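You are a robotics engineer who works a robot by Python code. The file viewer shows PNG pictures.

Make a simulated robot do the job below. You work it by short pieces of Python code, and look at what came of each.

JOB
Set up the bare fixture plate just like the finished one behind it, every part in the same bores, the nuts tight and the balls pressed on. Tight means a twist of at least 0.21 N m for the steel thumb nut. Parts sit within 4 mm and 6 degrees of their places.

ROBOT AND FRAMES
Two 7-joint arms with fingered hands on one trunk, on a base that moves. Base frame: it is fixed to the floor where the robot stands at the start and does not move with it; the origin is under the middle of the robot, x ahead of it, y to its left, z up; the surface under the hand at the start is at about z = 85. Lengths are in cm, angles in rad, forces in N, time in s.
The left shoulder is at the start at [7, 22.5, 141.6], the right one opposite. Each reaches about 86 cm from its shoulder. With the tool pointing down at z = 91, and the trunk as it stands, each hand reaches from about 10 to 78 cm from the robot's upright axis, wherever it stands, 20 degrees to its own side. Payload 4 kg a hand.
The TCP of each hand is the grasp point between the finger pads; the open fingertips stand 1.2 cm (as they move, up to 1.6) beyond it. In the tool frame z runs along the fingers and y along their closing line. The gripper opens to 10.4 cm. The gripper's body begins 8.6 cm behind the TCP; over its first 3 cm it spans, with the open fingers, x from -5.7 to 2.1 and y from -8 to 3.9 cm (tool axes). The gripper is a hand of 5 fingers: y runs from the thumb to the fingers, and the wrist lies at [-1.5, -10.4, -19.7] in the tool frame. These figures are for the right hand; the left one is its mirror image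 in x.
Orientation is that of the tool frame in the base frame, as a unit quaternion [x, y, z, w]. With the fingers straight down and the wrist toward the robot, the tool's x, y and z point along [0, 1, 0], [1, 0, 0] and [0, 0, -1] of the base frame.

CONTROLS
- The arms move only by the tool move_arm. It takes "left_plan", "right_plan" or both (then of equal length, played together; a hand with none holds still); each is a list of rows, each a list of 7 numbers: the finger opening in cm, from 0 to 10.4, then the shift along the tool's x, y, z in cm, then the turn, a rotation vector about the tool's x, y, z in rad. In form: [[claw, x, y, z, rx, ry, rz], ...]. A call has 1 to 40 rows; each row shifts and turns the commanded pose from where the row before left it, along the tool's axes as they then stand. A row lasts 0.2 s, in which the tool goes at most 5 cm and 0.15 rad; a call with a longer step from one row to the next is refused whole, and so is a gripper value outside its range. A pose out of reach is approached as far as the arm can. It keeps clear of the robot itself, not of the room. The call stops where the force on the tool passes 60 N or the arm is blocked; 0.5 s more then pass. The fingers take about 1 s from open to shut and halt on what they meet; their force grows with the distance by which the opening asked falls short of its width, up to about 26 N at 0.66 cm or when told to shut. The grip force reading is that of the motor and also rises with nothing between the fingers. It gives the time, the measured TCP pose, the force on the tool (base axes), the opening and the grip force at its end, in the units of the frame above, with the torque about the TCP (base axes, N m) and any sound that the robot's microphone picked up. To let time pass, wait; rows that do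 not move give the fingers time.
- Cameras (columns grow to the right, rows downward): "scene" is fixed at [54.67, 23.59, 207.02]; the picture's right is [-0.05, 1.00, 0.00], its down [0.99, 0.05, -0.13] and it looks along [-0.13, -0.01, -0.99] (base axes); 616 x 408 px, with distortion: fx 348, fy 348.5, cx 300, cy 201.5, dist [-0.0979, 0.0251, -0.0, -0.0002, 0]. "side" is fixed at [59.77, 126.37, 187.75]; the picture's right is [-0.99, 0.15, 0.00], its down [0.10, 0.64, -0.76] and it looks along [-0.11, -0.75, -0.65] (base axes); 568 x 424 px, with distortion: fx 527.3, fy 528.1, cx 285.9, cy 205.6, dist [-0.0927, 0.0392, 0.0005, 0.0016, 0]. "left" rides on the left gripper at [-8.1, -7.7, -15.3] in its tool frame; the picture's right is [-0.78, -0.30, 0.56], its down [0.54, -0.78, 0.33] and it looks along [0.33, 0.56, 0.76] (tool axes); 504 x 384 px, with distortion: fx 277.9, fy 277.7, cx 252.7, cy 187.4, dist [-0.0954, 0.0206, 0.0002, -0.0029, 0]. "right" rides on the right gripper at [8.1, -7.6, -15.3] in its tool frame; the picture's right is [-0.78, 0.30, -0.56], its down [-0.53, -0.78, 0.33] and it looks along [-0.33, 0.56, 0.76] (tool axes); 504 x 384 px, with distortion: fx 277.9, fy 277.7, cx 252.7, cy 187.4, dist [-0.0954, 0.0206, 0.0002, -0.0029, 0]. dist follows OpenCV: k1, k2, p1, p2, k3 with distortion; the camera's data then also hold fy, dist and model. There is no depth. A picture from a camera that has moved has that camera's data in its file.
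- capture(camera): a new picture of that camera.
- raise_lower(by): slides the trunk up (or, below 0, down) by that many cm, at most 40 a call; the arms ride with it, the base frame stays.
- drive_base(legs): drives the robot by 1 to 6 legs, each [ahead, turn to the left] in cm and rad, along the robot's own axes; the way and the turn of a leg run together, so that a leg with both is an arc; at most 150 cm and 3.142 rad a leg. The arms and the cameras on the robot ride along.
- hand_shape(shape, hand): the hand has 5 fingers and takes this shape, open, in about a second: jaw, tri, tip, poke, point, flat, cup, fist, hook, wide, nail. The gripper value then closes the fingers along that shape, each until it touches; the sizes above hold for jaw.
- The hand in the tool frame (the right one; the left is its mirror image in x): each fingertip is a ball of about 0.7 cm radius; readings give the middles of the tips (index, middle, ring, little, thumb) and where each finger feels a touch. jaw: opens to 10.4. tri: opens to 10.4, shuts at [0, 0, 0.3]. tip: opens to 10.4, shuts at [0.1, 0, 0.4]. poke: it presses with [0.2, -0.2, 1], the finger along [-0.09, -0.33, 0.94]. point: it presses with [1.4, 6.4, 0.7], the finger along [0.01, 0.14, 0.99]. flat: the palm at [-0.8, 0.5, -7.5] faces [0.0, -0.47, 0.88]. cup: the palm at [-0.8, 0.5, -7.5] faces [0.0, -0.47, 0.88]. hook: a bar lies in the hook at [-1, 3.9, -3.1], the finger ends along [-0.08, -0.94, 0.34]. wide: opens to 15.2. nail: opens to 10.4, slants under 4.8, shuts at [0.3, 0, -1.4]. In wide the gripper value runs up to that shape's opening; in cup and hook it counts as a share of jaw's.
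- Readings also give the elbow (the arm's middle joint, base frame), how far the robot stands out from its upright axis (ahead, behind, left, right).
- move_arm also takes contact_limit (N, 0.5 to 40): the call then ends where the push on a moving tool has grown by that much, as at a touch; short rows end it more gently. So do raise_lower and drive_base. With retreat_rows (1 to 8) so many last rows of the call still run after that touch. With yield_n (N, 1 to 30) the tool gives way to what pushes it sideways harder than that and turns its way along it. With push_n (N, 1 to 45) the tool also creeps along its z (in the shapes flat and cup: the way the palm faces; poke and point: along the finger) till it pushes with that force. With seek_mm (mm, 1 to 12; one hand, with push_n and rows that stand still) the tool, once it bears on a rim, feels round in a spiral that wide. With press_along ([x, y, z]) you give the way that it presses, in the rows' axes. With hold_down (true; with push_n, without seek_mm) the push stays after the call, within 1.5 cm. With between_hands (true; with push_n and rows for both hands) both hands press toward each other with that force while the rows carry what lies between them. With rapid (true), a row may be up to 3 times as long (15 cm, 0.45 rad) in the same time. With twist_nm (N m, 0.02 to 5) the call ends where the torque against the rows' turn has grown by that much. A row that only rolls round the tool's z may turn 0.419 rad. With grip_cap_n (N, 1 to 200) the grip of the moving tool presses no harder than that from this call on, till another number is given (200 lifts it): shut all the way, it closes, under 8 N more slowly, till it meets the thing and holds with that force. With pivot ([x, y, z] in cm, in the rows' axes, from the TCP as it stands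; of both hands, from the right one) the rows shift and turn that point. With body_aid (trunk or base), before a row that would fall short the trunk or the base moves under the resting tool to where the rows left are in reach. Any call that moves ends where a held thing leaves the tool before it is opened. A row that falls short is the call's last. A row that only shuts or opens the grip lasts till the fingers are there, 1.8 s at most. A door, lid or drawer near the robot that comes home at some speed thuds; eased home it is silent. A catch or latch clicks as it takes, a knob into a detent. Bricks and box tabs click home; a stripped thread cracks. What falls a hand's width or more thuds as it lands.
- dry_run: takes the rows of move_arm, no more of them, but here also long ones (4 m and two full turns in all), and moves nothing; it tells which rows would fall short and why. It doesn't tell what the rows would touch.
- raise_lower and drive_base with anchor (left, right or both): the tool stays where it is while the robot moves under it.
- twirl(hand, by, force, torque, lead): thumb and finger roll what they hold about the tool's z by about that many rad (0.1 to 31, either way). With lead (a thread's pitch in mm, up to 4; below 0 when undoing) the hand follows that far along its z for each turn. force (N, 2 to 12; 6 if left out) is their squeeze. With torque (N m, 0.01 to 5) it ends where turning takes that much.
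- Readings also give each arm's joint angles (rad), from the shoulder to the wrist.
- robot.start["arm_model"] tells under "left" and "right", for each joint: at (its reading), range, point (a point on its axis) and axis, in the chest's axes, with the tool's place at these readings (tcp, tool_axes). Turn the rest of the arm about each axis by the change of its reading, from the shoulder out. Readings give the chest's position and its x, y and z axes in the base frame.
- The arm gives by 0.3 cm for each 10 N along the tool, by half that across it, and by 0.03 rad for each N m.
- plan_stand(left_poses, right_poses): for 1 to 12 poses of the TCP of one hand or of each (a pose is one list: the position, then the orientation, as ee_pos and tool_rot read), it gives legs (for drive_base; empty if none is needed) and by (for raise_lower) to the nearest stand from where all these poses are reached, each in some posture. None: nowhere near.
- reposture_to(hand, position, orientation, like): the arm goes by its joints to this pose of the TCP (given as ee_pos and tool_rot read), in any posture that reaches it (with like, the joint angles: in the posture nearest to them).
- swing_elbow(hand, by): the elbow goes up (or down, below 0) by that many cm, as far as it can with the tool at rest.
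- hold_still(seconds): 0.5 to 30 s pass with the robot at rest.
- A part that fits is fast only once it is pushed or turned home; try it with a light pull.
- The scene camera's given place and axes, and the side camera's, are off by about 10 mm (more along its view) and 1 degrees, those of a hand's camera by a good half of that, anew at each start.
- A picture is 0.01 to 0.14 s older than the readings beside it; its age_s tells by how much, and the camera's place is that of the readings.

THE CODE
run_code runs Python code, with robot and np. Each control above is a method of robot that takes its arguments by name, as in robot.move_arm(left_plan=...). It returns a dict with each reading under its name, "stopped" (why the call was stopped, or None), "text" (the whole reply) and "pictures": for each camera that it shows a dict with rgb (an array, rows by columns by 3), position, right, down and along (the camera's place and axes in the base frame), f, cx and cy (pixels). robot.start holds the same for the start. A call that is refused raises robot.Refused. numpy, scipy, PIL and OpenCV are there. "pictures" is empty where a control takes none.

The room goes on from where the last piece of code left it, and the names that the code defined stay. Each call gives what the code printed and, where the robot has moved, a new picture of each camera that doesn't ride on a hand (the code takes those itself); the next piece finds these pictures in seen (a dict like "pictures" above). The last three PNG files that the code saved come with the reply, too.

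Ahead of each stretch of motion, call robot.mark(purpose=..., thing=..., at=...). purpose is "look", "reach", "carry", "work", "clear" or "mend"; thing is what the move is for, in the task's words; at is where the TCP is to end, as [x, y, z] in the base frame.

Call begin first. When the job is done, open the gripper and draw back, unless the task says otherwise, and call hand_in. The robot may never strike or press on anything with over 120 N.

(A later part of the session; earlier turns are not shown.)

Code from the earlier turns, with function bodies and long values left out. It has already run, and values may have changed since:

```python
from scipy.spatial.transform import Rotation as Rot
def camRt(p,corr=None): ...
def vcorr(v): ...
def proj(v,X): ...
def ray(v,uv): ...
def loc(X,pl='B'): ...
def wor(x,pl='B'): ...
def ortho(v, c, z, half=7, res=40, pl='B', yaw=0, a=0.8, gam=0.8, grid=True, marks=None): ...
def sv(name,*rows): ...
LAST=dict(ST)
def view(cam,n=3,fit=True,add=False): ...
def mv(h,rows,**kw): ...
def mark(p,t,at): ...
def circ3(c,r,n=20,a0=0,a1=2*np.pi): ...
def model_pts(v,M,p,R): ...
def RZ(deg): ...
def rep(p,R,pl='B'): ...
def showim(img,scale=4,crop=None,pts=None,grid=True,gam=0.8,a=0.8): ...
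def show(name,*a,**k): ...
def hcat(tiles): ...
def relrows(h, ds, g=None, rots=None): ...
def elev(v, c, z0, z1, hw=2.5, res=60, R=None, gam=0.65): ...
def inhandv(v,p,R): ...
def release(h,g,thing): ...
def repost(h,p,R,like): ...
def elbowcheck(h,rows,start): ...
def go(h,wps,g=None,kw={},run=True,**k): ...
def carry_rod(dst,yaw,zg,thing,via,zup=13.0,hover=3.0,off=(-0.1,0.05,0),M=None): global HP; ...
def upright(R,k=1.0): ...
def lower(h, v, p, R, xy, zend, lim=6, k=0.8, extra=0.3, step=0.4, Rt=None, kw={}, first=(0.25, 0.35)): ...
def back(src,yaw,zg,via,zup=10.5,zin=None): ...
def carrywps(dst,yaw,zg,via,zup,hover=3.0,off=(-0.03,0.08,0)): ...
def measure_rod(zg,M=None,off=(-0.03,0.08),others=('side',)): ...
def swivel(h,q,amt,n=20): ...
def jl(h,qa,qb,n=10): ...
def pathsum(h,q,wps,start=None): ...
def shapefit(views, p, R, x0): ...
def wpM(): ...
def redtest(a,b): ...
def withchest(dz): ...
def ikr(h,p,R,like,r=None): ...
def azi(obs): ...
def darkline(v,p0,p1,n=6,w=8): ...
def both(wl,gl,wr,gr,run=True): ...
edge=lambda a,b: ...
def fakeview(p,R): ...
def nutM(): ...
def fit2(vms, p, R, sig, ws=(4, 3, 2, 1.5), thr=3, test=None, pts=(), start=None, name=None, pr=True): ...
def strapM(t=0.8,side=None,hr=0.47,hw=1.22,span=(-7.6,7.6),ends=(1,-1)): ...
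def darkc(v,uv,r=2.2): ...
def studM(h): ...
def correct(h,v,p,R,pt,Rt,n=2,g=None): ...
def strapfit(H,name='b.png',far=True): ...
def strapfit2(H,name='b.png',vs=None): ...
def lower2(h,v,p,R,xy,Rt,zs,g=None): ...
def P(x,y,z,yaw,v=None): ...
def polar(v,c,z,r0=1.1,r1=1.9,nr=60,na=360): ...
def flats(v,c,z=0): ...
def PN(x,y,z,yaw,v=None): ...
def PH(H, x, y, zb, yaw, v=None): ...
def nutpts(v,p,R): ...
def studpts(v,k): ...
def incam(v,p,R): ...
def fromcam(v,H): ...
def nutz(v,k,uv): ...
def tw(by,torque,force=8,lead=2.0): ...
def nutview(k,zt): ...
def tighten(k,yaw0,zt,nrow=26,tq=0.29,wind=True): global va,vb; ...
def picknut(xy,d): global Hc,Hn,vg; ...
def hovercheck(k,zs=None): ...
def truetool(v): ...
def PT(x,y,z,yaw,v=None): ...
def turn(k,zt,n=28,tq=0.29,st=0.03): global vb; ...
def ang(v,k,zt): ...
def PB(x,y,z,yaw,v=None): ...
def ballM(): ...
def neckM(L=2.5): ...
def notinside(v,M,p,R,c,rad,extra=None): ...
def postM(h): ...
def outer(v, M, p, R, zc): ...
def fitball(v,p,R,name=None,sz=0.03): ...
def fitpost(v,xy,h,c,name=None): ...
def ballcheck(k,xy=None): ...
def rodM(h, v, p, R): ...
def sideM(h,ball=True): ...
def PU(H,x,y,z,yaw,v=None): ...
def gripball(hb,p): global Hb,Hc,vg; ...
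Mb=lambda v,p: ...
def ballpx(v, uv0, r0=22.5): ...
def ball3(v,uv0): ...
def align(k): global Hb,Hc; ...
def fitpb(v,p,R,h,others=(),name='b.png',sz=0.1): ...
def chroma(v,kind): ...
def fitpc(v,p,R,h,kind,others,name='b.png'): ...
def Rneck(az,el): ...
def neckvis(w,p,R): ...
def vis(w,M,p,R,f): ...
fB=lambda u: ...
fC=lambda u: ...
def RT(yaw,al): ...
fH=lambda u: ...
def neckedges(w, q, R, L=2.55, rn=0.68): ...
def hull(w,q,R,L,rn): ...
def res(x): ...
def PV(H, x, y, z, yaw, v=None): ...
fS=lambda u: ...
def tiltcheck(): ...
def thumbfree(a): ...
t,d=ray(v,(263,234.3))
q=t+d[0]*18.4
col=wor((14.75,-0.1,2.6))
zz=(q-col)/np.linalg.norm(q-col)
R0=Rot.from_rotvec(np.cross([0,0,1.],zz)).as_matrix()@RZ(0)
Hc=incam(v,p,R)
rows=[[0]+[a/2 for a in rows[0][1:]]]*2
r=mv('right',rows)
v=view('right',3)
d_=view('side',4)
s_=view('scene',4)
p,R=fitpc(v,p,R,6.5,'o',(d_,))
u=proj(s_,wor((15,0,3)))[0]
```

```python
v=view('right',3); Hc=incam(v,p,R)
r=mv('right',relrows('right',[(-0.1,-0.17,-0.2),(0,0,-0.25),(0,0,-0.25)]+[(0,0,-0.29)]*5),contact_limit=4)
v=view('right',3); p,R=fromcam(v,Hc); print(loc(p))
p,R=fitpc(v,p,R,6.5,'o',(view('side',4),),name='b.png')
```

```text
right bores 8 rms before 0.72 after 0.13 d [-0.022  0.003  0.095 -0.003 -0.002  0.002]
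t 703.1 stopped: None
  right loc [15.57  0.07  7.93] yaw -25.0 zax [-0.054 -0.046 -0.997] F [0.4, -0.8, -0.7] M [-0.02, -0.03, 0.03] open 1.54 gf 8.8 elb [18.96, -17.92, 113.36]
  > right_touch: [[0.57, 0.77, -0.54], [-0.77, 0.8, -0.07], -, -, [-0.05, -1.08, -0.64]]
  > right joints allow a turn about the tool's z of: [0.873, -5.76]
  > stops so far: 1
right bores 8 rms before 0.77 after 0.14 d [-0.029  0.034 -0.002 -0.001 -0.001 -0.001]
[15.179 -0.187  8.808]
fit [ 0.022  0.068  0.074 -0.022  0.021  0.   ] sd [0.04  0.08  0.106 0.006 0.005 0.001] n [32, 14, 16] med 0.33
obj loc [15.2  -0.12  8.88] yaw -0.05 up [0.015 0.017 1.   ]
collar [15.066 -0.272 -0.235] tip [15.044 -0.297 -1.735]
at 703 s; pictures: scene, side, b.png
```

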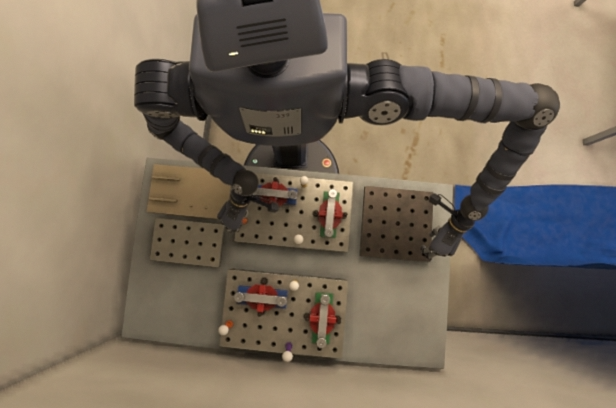

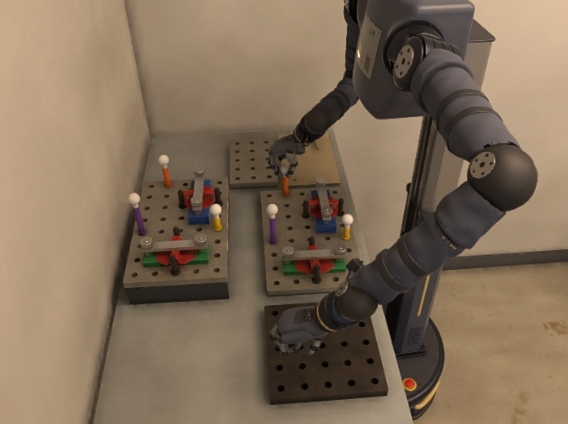

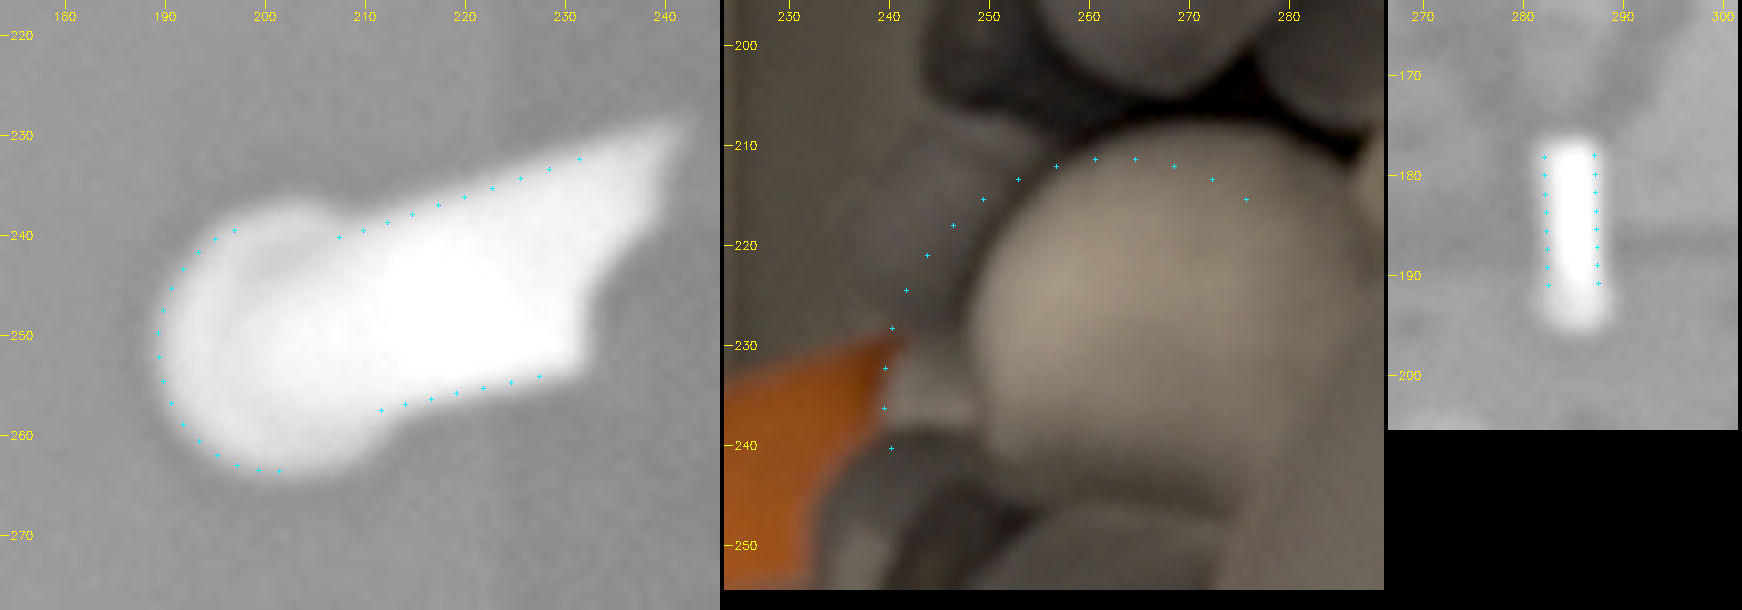

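```python
p0=wor((15,0,9.13)); p2,R2=fitpc(v,p0,np.eye(3),6.5,'o',(view('side',4),),name='b.png')
d_=view('side',4)
from PIL import Image
Image.fromarray(np.asarray(v['p']['rgb']).astype(np.uint8)).resize((1008,768),Image.BICUBIC).save('a.png')
```

```text
fit [ 0.091 -0.009  0.069 -0.016  0.004 -0.   ] sd [0.036 0.084 0.107 0.006 0.005 0.001] n [33, 12, 16] med 0.36
obj loc [15.09 -0.    9.2 ] yaw 3.14 up [0.003 0.016 1.   ]
collar [15.066 -0.15   0.081] tip [15.062 -0.174 -1.419]
at 703 s; pictures: b.png, a.png
```

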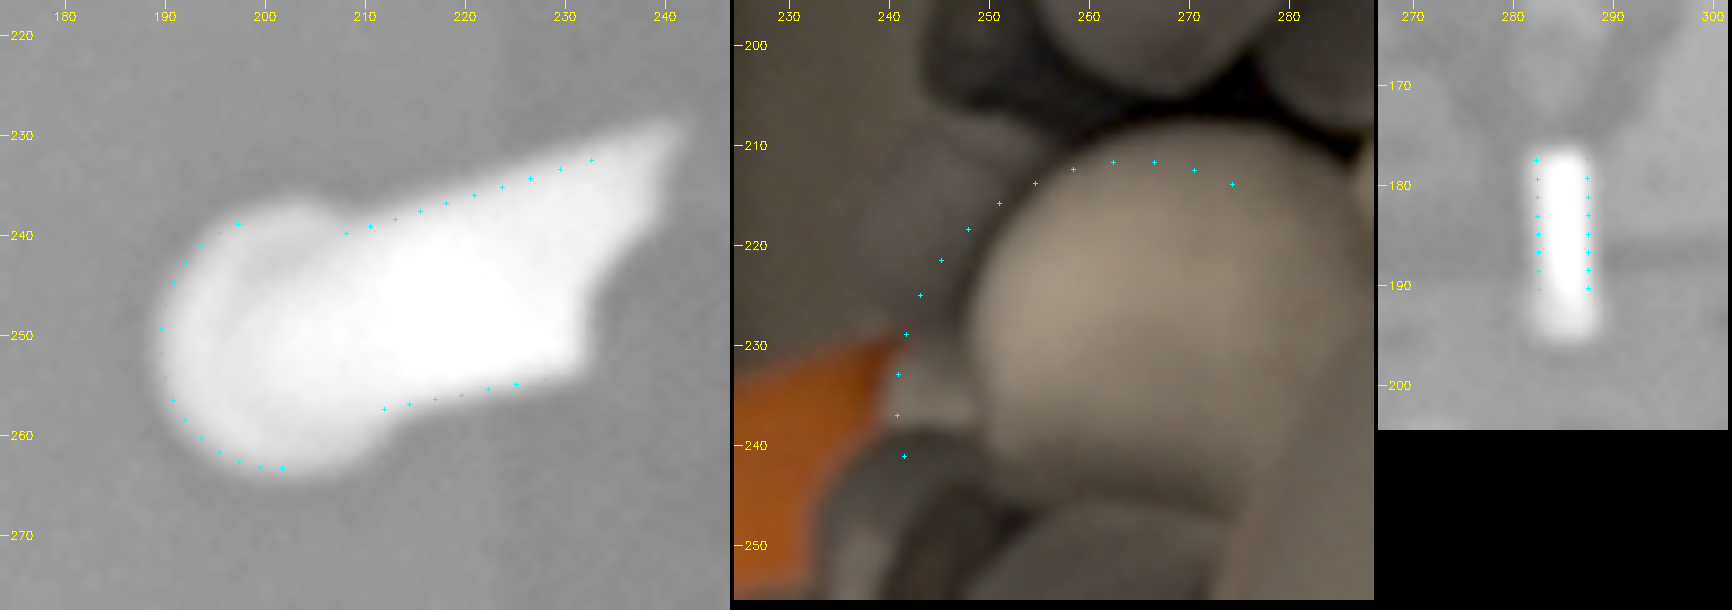

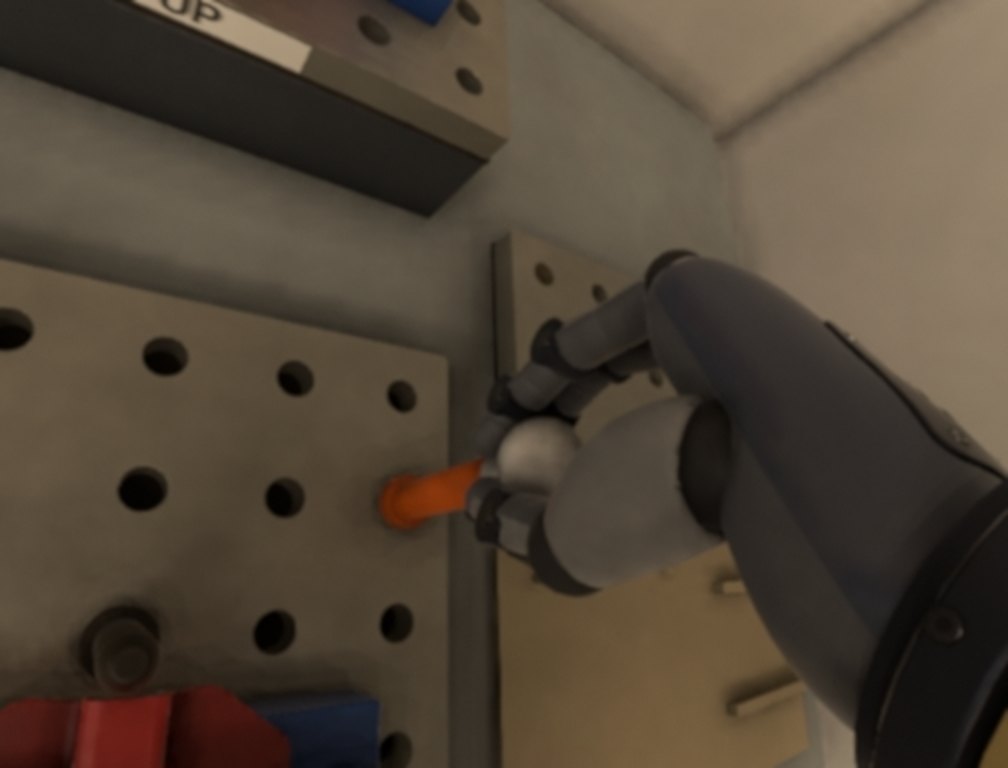

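```python
C=camRt(v['p'],vcorr(v))[1]; print('cam',loc(C))
for z in (0,6.5,7,7.5,8,9.13,9.5,9.8,10,10.3):
    print(z,proj(v,np.array([wor((15,0,z))])), np.linalg.norm(C-wor((15,0,z))))
a=elev(v,wor((15,0,0)),-1,12.5,res=50); b=elev(d_,wor((15,0,0)),-1,12.5,res=50); c=elev(d_,wor((15,0,0),'F'),-1,12.5,res=50)
Image.fromarray(np.hstack([a,b,c])).save('a.png')
print(LAST['text'])
```

```text
cam [12.239 11.256 22.872]
0 [[199.157 251.55 ]] 25.64078428235717
6.5 [[240.432 242.204]] 20.059041098813648
7 [[244.49  241.273]] 19.65307178699115
7.5 [[248.71  240.302]] 19.25152803092159
8 [[253.101 239.29 ]] 18.85469258264616
9.13 [[263.71  236.832]] 17.976813964975754
9.5 [[267.407 235.971]] 17.695585182985305
9.8 [[270.491 235.252]] 17.469991284620853
10 [[272.591 234.762]] 17.320849743272454
10.3 [[275.811 234.009]] 17.099084663965524
clock: 703.1
left_ee_pos: [50.15, 65.0, 98.22]
left_tool_rot: [0.835, 0.551, 0.0, -0.002]
left_ft_force: [0.1, -0.7, 0.6]
left_moment: [0.01, -0.03, 0.04]
left_opening: 3.33
left_gripper_force: 0.0
left_shape: tri
left_fingertips: [[-0.95, 2.32, 0.41], [0.93, 2.31, 0.29], [2.49, -0.73, -5.47], [3.56, -0.81, -6.23], [-0.03, -2.45, 0.26]]
left_joint angles: [0.335, 1.59, -1.267, 1.717, -0.288, 0.122, 1.531]
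left_elbow: [22.69, 72.13, 143.01]
right_ee_pos: [45.27, 3.11, 95.12]
right_tool_rot: [0.857, 0.514, -0.035, 0.006]
right_ft_force: [0.4, -0.8, -0.7]
right_moment: [-0.02, -0.03, 0.03]
right_opening: 1.54
right_gripper_force: 8.8
right_shape: tri
right_fingertips: [[0.78, 0.67, 0.18], [-0.79, 1.14, 0.28], [-2.48, -0.5, -6.7], [-3.68, -0.63, -7.11], [0.11, -1.34, 0.13]]
right_touch: [[0.57, 0.77, -0.54], [-0.77, 0.8, -0.07], -, -, [-0.05, -1.08, -0.64]]
right_joint angles: [-0.162, 0.424, -0.899, 2.133, -0.501, -1.676, 1.384]
right_elbow: [18.96, -17.92, 113.36]
right joints allow a turn about the tool's z of: [0.873, -5.76]
trunk travel left (down, up): [-93.3, 0.7]
robot x, y, heading: [15.2, 16.62, 0.014]
stands out: [41.7, 27.0, 61.2, 42.1]
chest position: [15.43, 16.42, 143.82]
chest axes: [[0.9999, 0.0127, -0.0004], [-0.0127, 0.9999, 0.0001], [0.0004, -0.0001, 1.0]]
stops so far: 1
at 703 s; pictures: a.png
```

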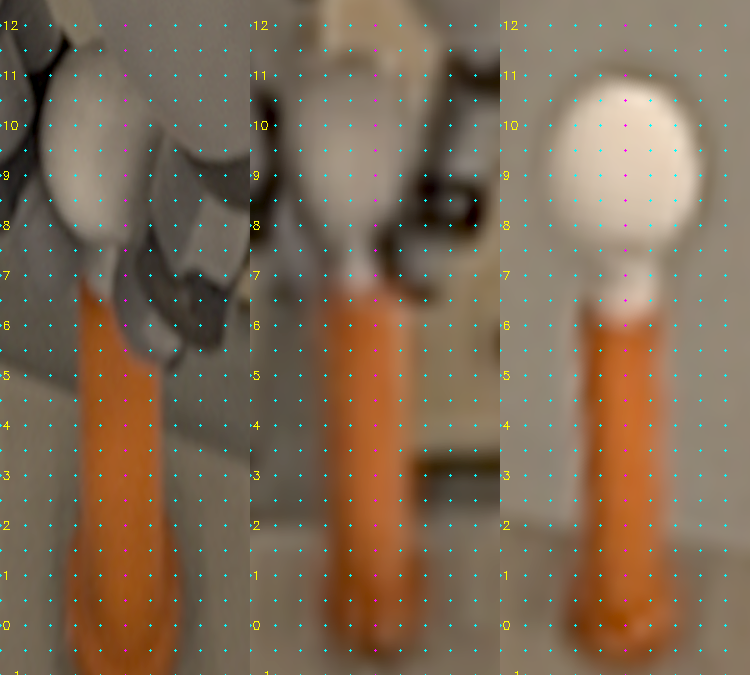

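```python
for p0 in (wor((15.3,-0.15,9.5)),wor((15.35,0,9.8))):
    print(proj(v,np.array([p0])))
    d=p0-wor((15,0,loc(p0)[2]-9.13)); d/=np.linalg.norm(d)
    R0=Rot.from_rotvec(np.cross([0,0,1.],d)).as_matrix()
    p2,R2=fitpc(v,p0,R0,6.5,'o',(d_,),name='b.png')
```

```text
[[269.003 231.426]]
fit [-0.038 -0.115  0.124  0.019 -0.005 -0.   ] sd [0.036 0.085 0.099 0.006 0.004 0.001] n [32, 15, 16] med 0.21
obj loc [15.27 -0.27  9.62] yaw 3.15 up [ 0.029 -0.035  0.999]
collar [15.008  0.055  0.513] tip [14.964  0.108 -0.985]
[[270.21  229.672]]
fit [-0.144 -0.108  0.008  0.026 -0.017 -0.   ] sd [0.037 0.083 0.101 0.006 0.004 0.001] n [32, 16, 16] med 0.24
obj loc [15.21 -0.12  9.81] yaw 3.13 up [ 0.023 -0.027  0.999]
collar [15.002  0.13   0.699] tip [14.968  0.171 -0.8  ]
at 703 s; pictures: b.png
```

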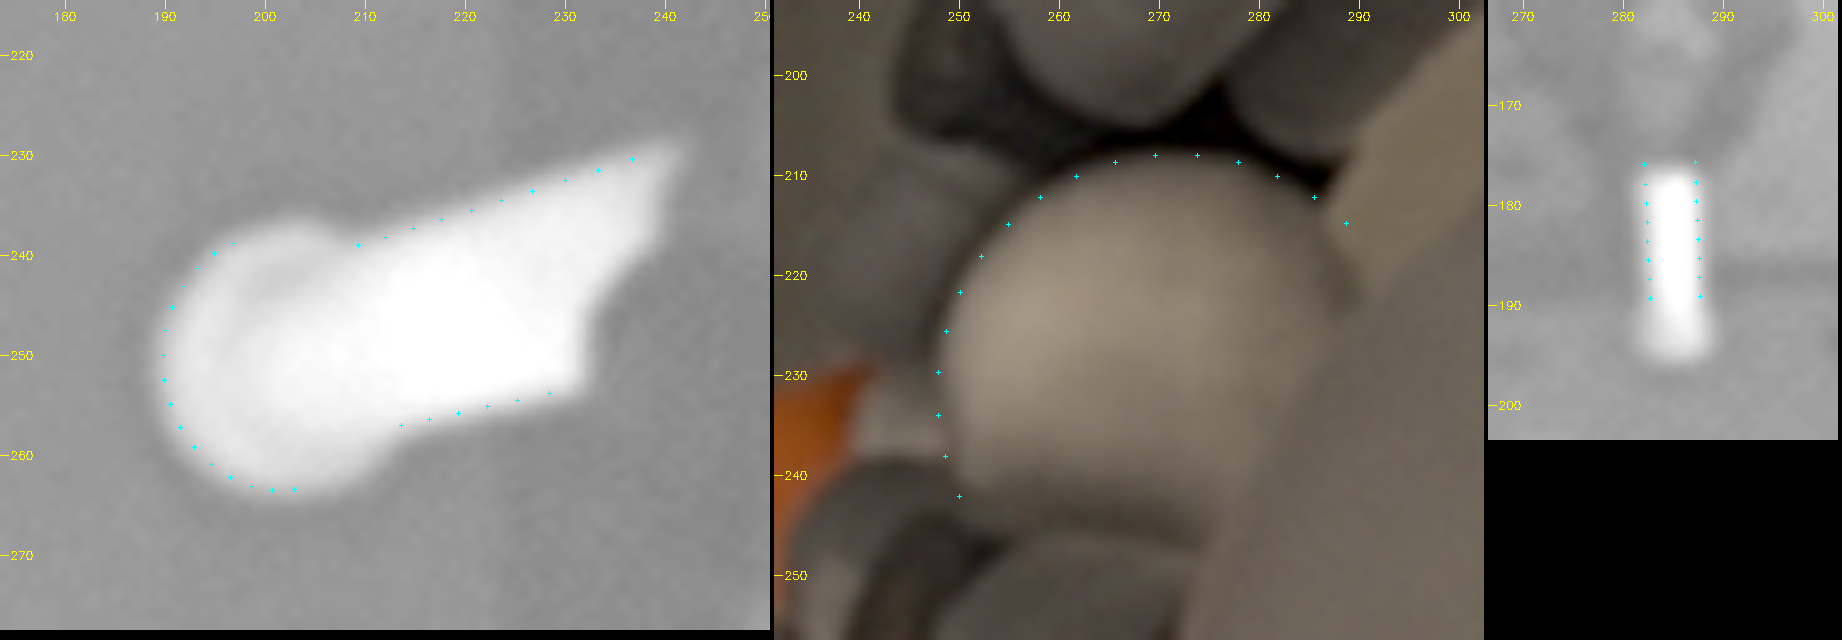

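```python
r=mv('right',relrows('right',[(-0.2,0.2,-0.1),(-0.05,0.05,-0.25),(0,0,-0.25)]),contact_limit=4)
v=view('right',3); d_=view('side',4)
p2,R2=fitpc(v,wor((15.03,0,9.2)),np.eye(3),6.5,'o',(d_,),name='b.png')
a=elev(v,wor((15,0,0)),-1,12.5,res=50); b=elev(d_,wor((15,0,0)),-1,12.5,res=50); c=elev(d_,wor((15,0,0),'F'),-1,12.5,res=50)
Image.fromarray(np.hstack([a,b,c])).save('a.png')
```

```text
t 704.3 stopped: None
  right loc [15.17  0.41  7.68] yaw -25.0 zax [-0.053 -0.048 -0.997] F [0.2, -0.7, -0.6] M [-0.04, -0.03, 0.02] open 1.32 gf 8.6 elb [19.25, -17.96, 113.1]
  > right_touch: [[0.5, 0.68, -0.61], [-0.7, 0.73, 0.22], -, -, [-0.11, -1.14, -0.65]]
  > right joints allow a turn about the tool's z of: [0.873, -5.76]
  > stops so far: 1
right bores 8 rms before 0.44 after 0.12 d [-0.028 -0.014  0.095 -0.     0.001 -0.   ]
fit [-0.05  -0.09   0.046  0.019  0.004  0.   ] sd [0.033 0.081 0.101 0.006 0.004 0.001] n [31, 16, 16] med 0.11
obj loc [14.98 -0.09  9.25] yaw 3.14 up [ 0.005 -0.019  1.   ]
collar [14.938  0.079  0.127] tip [14.93   0.107 -1.372]
at 704 s; pictures: scene, side, b.png, a.png
```

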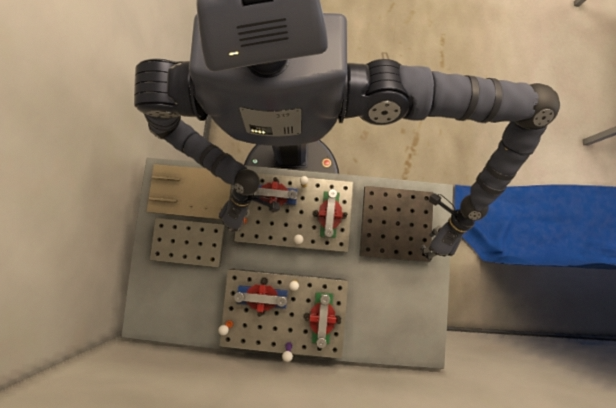

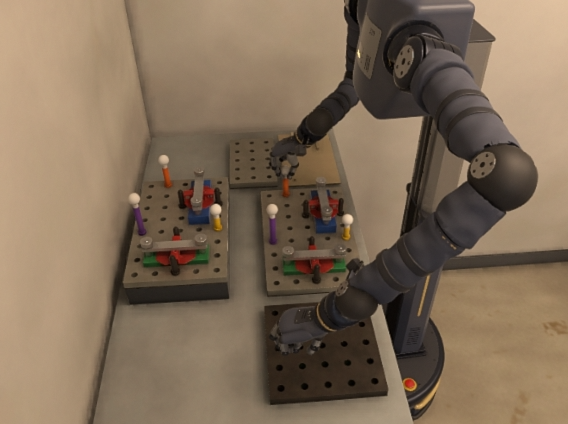

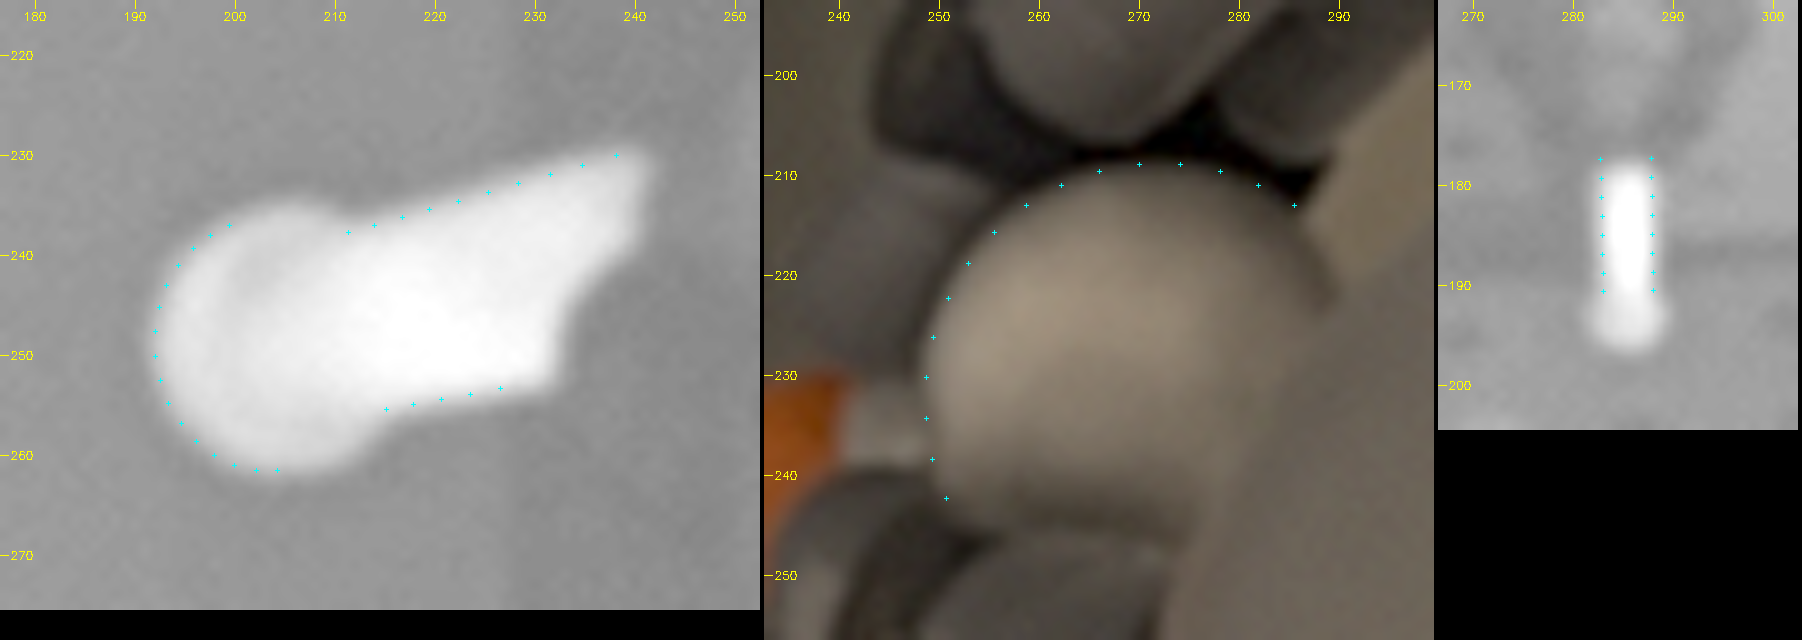

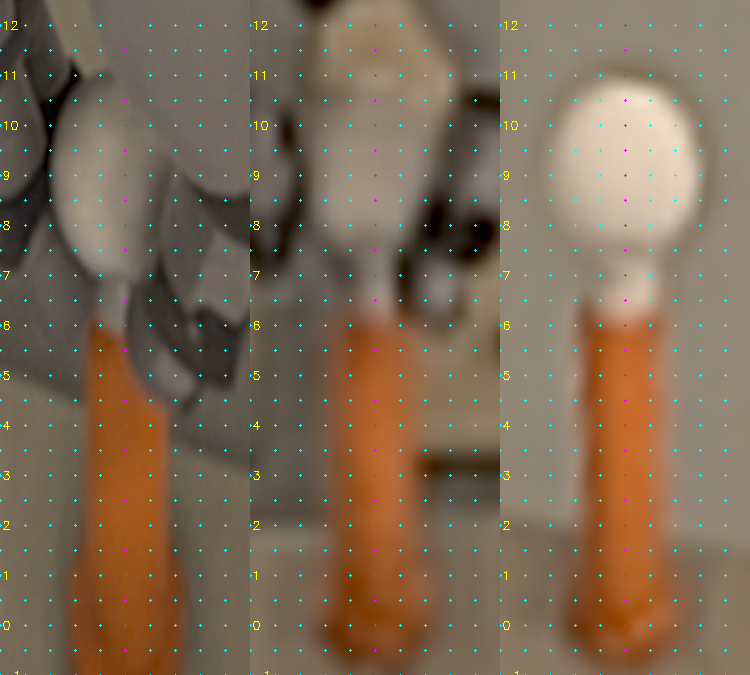

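```python
r=release('right',5.0,'orange post with its ball')
v=view('right',3); d_=view('side',4)
a=elev(v,wor((15,0,0)),-1,12.5,res=50); b=elev(d_,wor((15,0,0)),-1,12.5,res=50); c=elev(d_,wor((15,0,0),'F'),-1,12.5,res=50)
Image.fromarray(np.hstack([a,b,c])).save('a.png')
print(LAST['right_fingertips'])
```

```text
t 706.0 stopped: None
  right loc [15.17  0.42  7.67] yaw -25.0 zax [-0.054 -0.046 -0.997] F [-0.2, 0.0, 0.5] M [0.03, 0.01, 0.0] open 4.94 gf 0.1 elb [19.25, -17.96, 113.1]
  > left_mean force: [0.04, -0.13, 0.04]
  > right_mean force: [0.22, -0.11, 0.06]
  > right joints allow a turn about the tool's z of: [0.873, -5.76]
  > stops so far: 1
right bores 7 rms before 0.43 after 0.13 d [-0.021 -0.008  0.1    0.     0.    -0.   ]
[[0.86, 3.21, 0.38], [-0.85, 3.17, 0.4], [-2.48, -0.66, -5.62], [-3.63, -0.84, -6.16], [-0.02, -3.35, 0.35]]
at 706 s; pictures: scene, side, a.png
```

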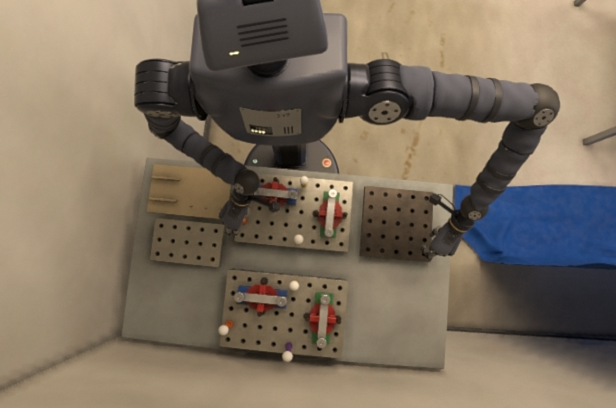

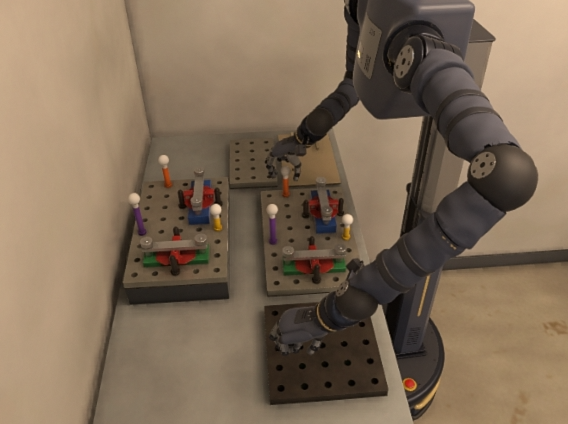

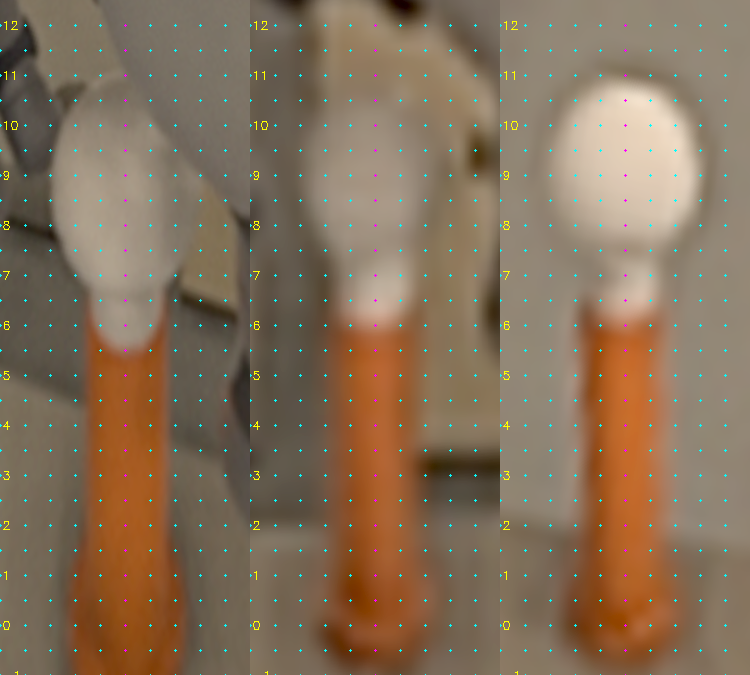

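```python
for W in ([P(15.17,0.42,12.8,-25,1.5),P(16,-5,14,-25),P(17,-14,14,-25)],
          [P(15.17,0.42,12.8,-25,1.5),P(17,-5,14,-30),P(19,-13,14,-35)],
          [P(15.17,0.42,12.8,-25,1.5),P(17,-4,14,-30),P(20,-11,15,-40)]):
    print(go('right',W,g=5.0,run=False))
```

```text
sim elbow y min -31.8 max -18.0, z min 113.3, wrist y min -7.4, margin 0.10, end [ 17. -32. 124.] [-0.37  0.93 -0.53  2.41 -0.17 -1.45  1.48]
   9 rows every row is in reach
False
  sim elbow y min -27.5 max -18.0, z min 113.3, wrist y min -4.9, margin 0.15, end [ 18. -27. 119.] [-0.28  0.74 -0.52  2.36 -0.2  -1.62  1.45]
   9 rows every row is in reach
True
  sim elbow y min -23.9 max -17.9, z min 113.3, wrist y min -2.1, margin 0.16, end [ 19. -24. 116.] [-0.2   0.6  -0.54  2.35 -0.26 -1.76  1.43]
   9 rows every row is in reach
True
at 706 s; pictures: scene, side
```

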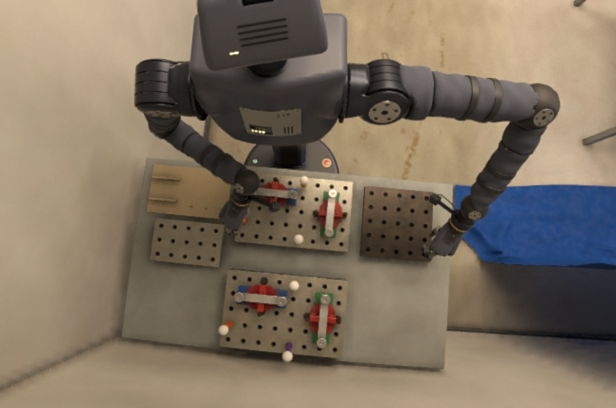

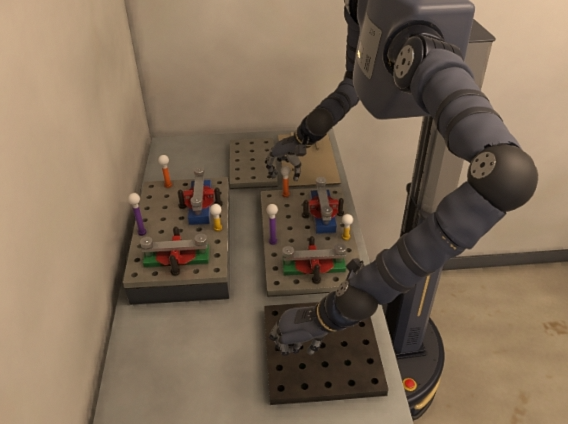

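```python
W=[P(15.17,0.42,12.8,-25,1.5),P(17.5,-4,14.5,-30),P(22,-14,17,-42)]
if go('right',W,g=5.0,run=False):
    mark('clear','orange post with its ball',W[-1][0])
    r=go('right',W,g=5.0)
s_=view('scene',5); d_=view('side',5)
sv('a.png',[ortho(s_,(10,17.5),3,(14,22),20,'B',grid=False)],[ortho(s_,(10,17.5),3,(14,22),20,'F',grid=False)])
show('b.png',d_['p']['rgb'],5,(115,140,385,310))
```

```text
sim elbow y min -25.3 max -17.9, z min 113.3, wrist y min -5.0, margin 0.14, end [ 20. -25. 117.] [-0.18  0.65 -0.42  2.36 -0.15 -1.78  1.39]
   10 rows every row is in reach
  sim elbow y min -25.3 max -17.9, z min 113.3, wrist y min -5.0, margin 0.14, end [ 20. -25. 117.] [-0.18  0.65 -0.42  2.36 -0.15 -1.78  1.39]
t 708.5 stopped: None
  right loc [ 21.83 -14.01  16.91] yaw -41.7 zax [-0.001 -0.003 -1.   ] F [0.8, 0.5, 0.0] M [-0.01, -0.02, 0.0] open 4.93 gf 0.2 elb [19.73, -25.49, 117.56]
  > right joints allow a turn about the tool's z of: [0.873, -1.571]
  > stops so far: 1
at 708 s; pictures: scene, side, a.png, b.png
```

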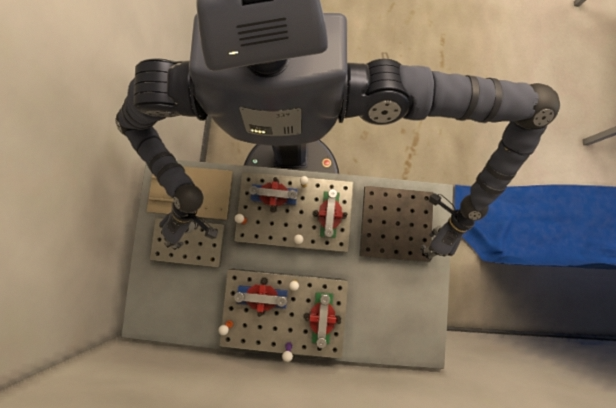

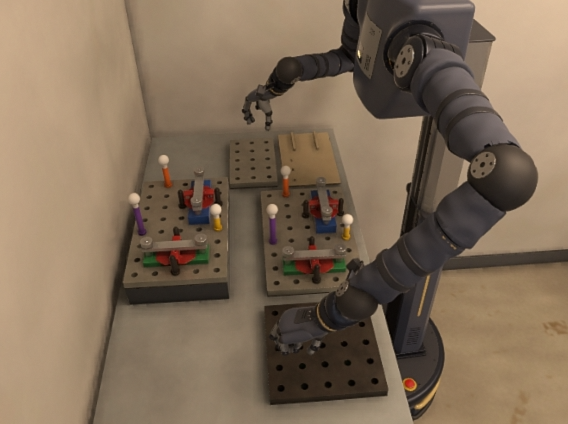

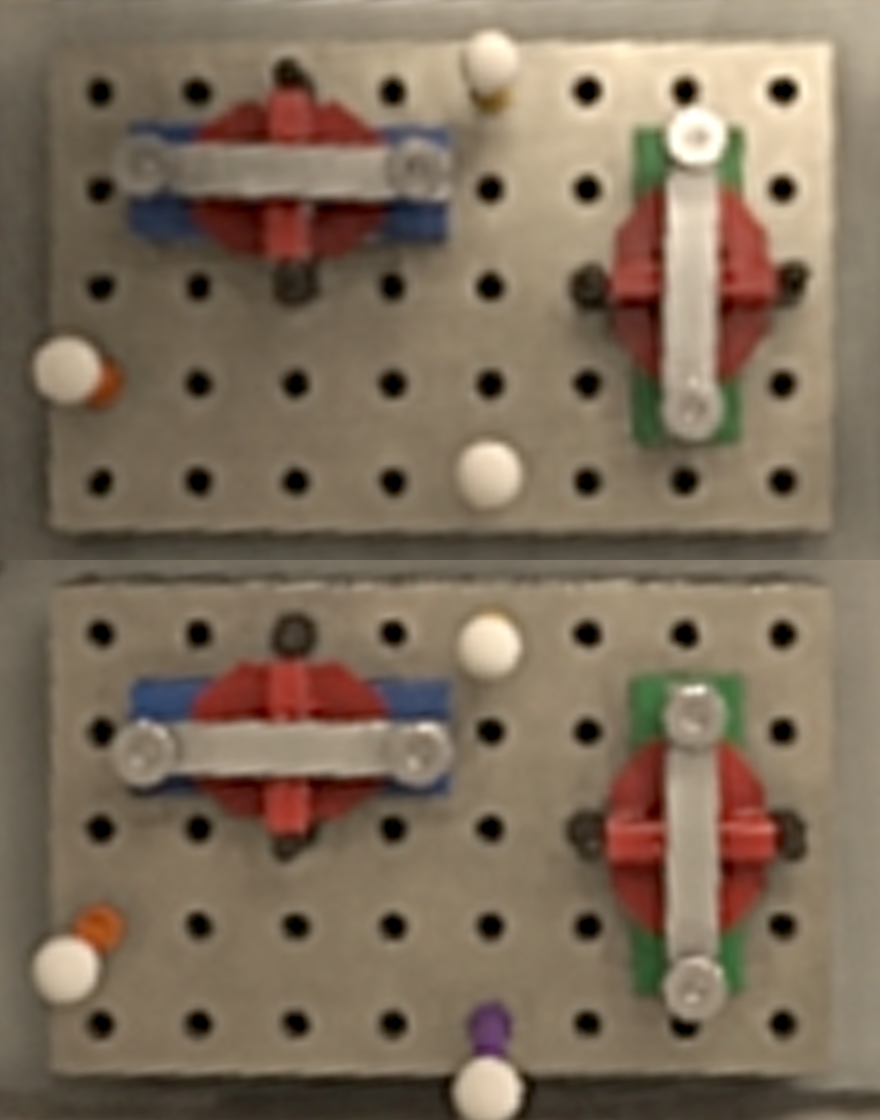

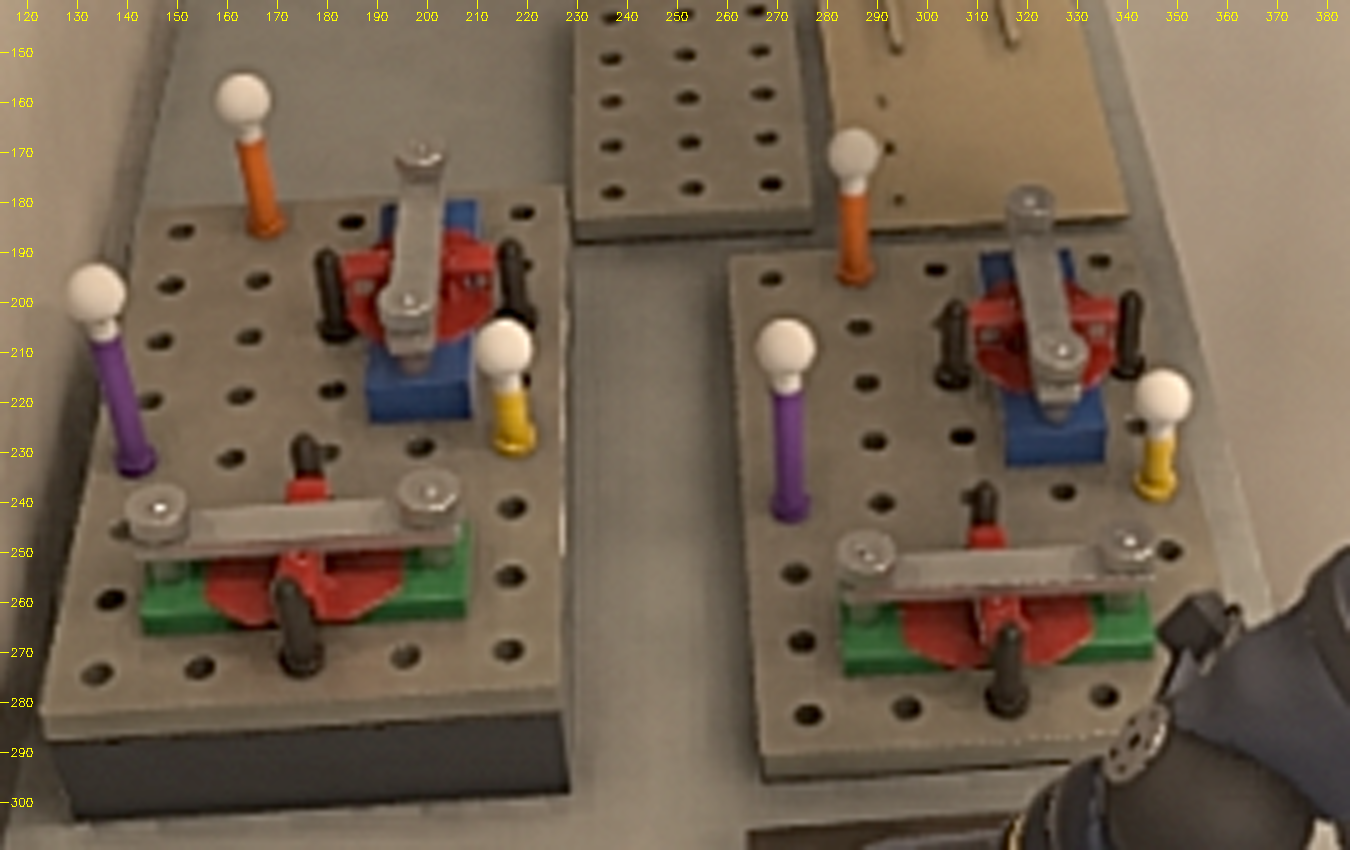

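```python
T=[(15,0),(20,20),(0,20),(5,3),(5,17),(3,30),(17,30)]
sv('a.png',[elev(d_,wor((x,y,0),'B'),-1,14.5,hw=2.5,res=36) for x,y in T],[elev(d_,wor((x,y,0),'F'),-1,14.5,hw=2.5,res=36) for x,y in T])
sv('b.png',[ortho(s_,(10,17.5),z,(12,20),18,'B',grid=True) for z in (2,7.5)],[ortho(s_,(10,17.5),z,(12,20),18,'F',grid=True) for z in (2,7.5)])
sv('c.png',[showim(robot.start['pictures']['scene']['rgb'],2,(110,140,470,380),grid=False),showim(s_['p']['rgb'],2,(110,140,470,380),grid=False)])
```

```text
at 708 s; pictures: a.png, b.png, c.png
```

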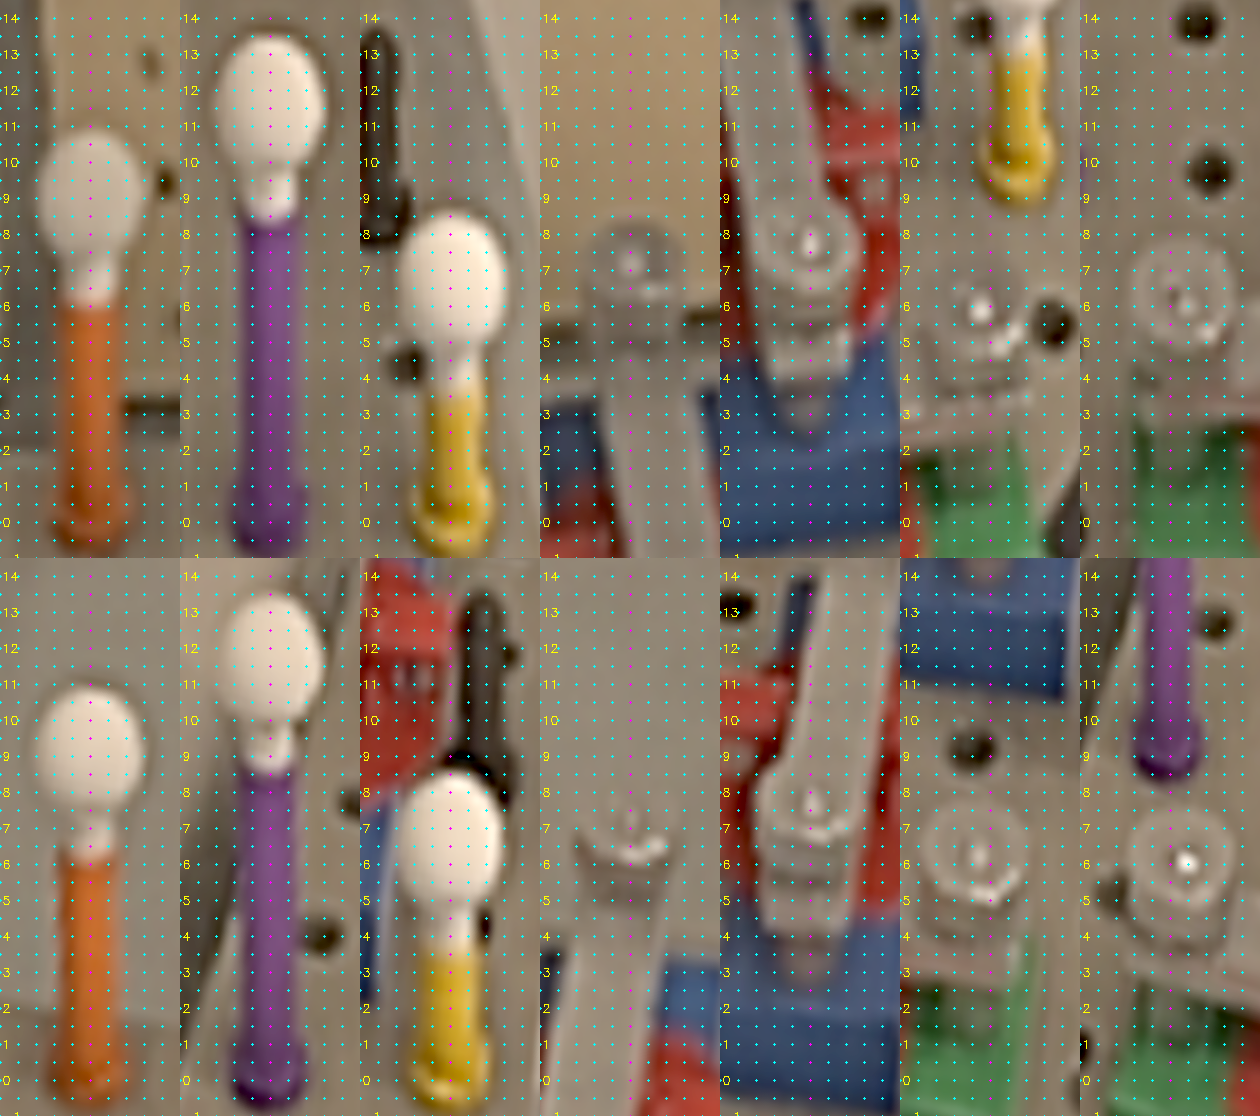

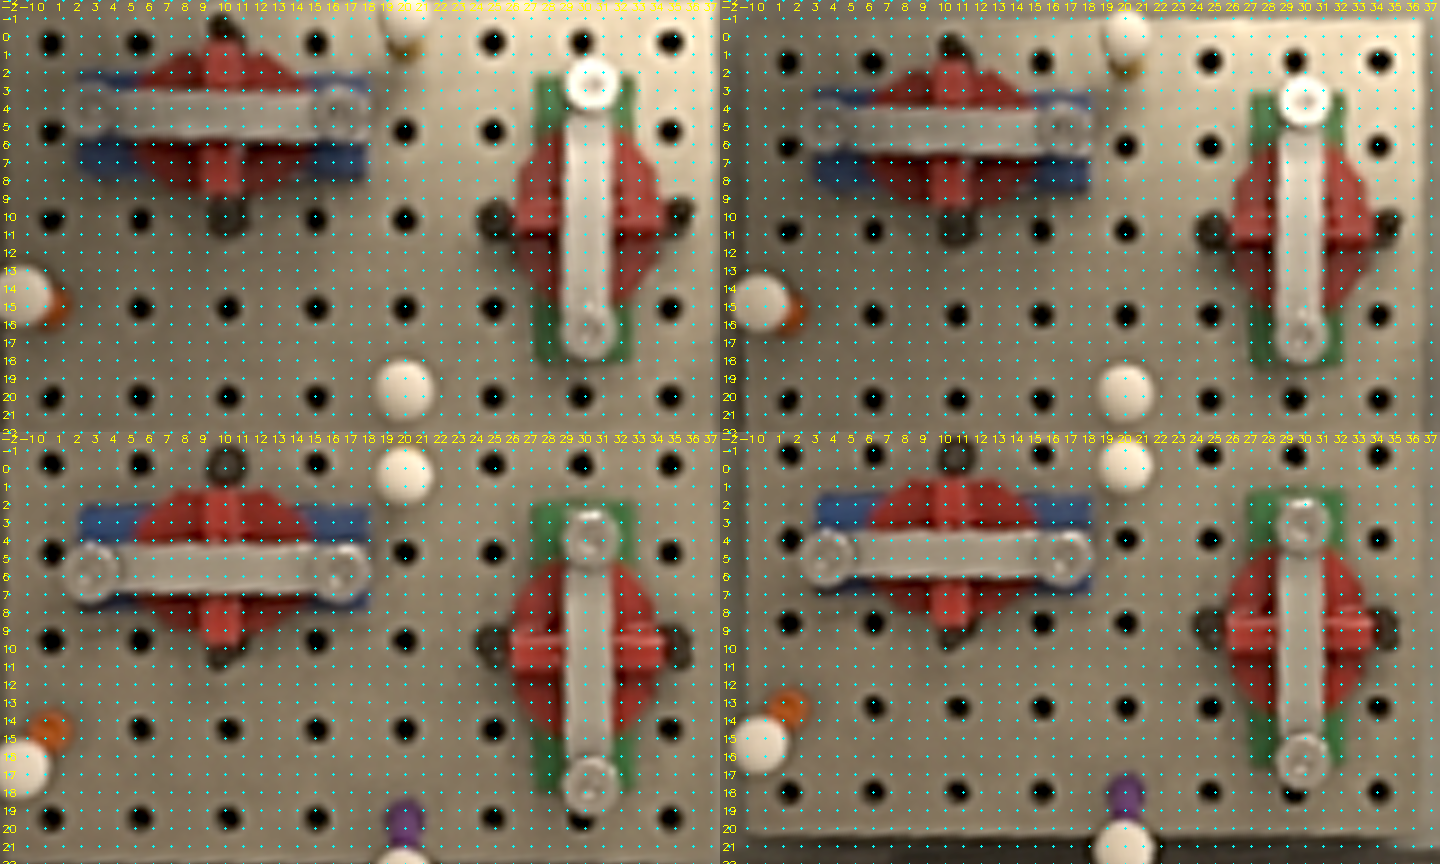

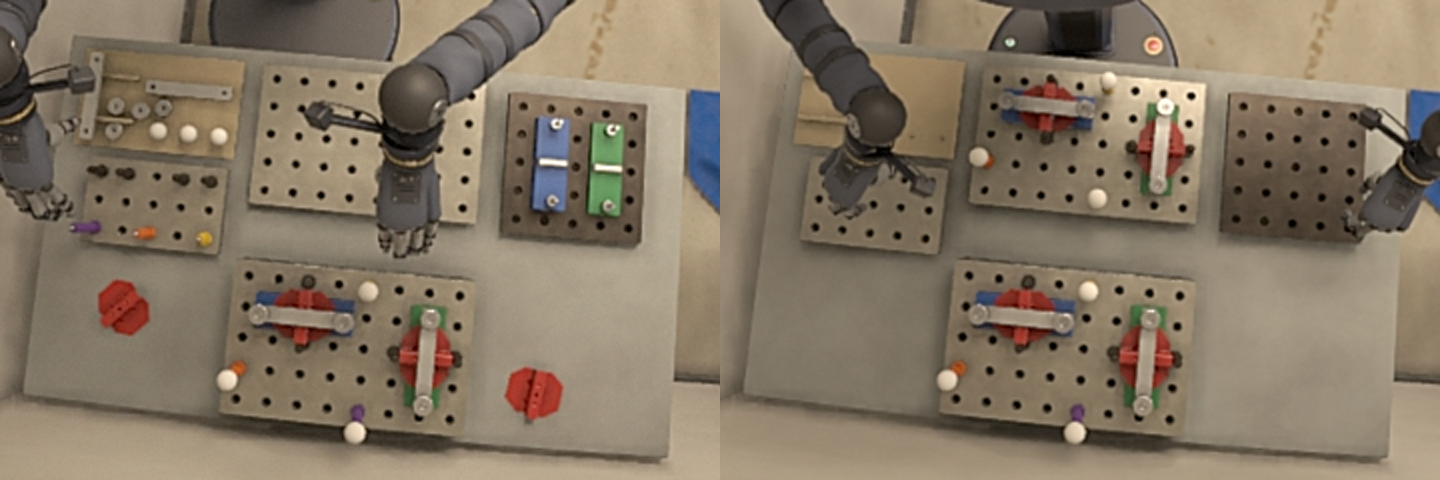

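Request:
hand_in()

```text
Handed in.
```

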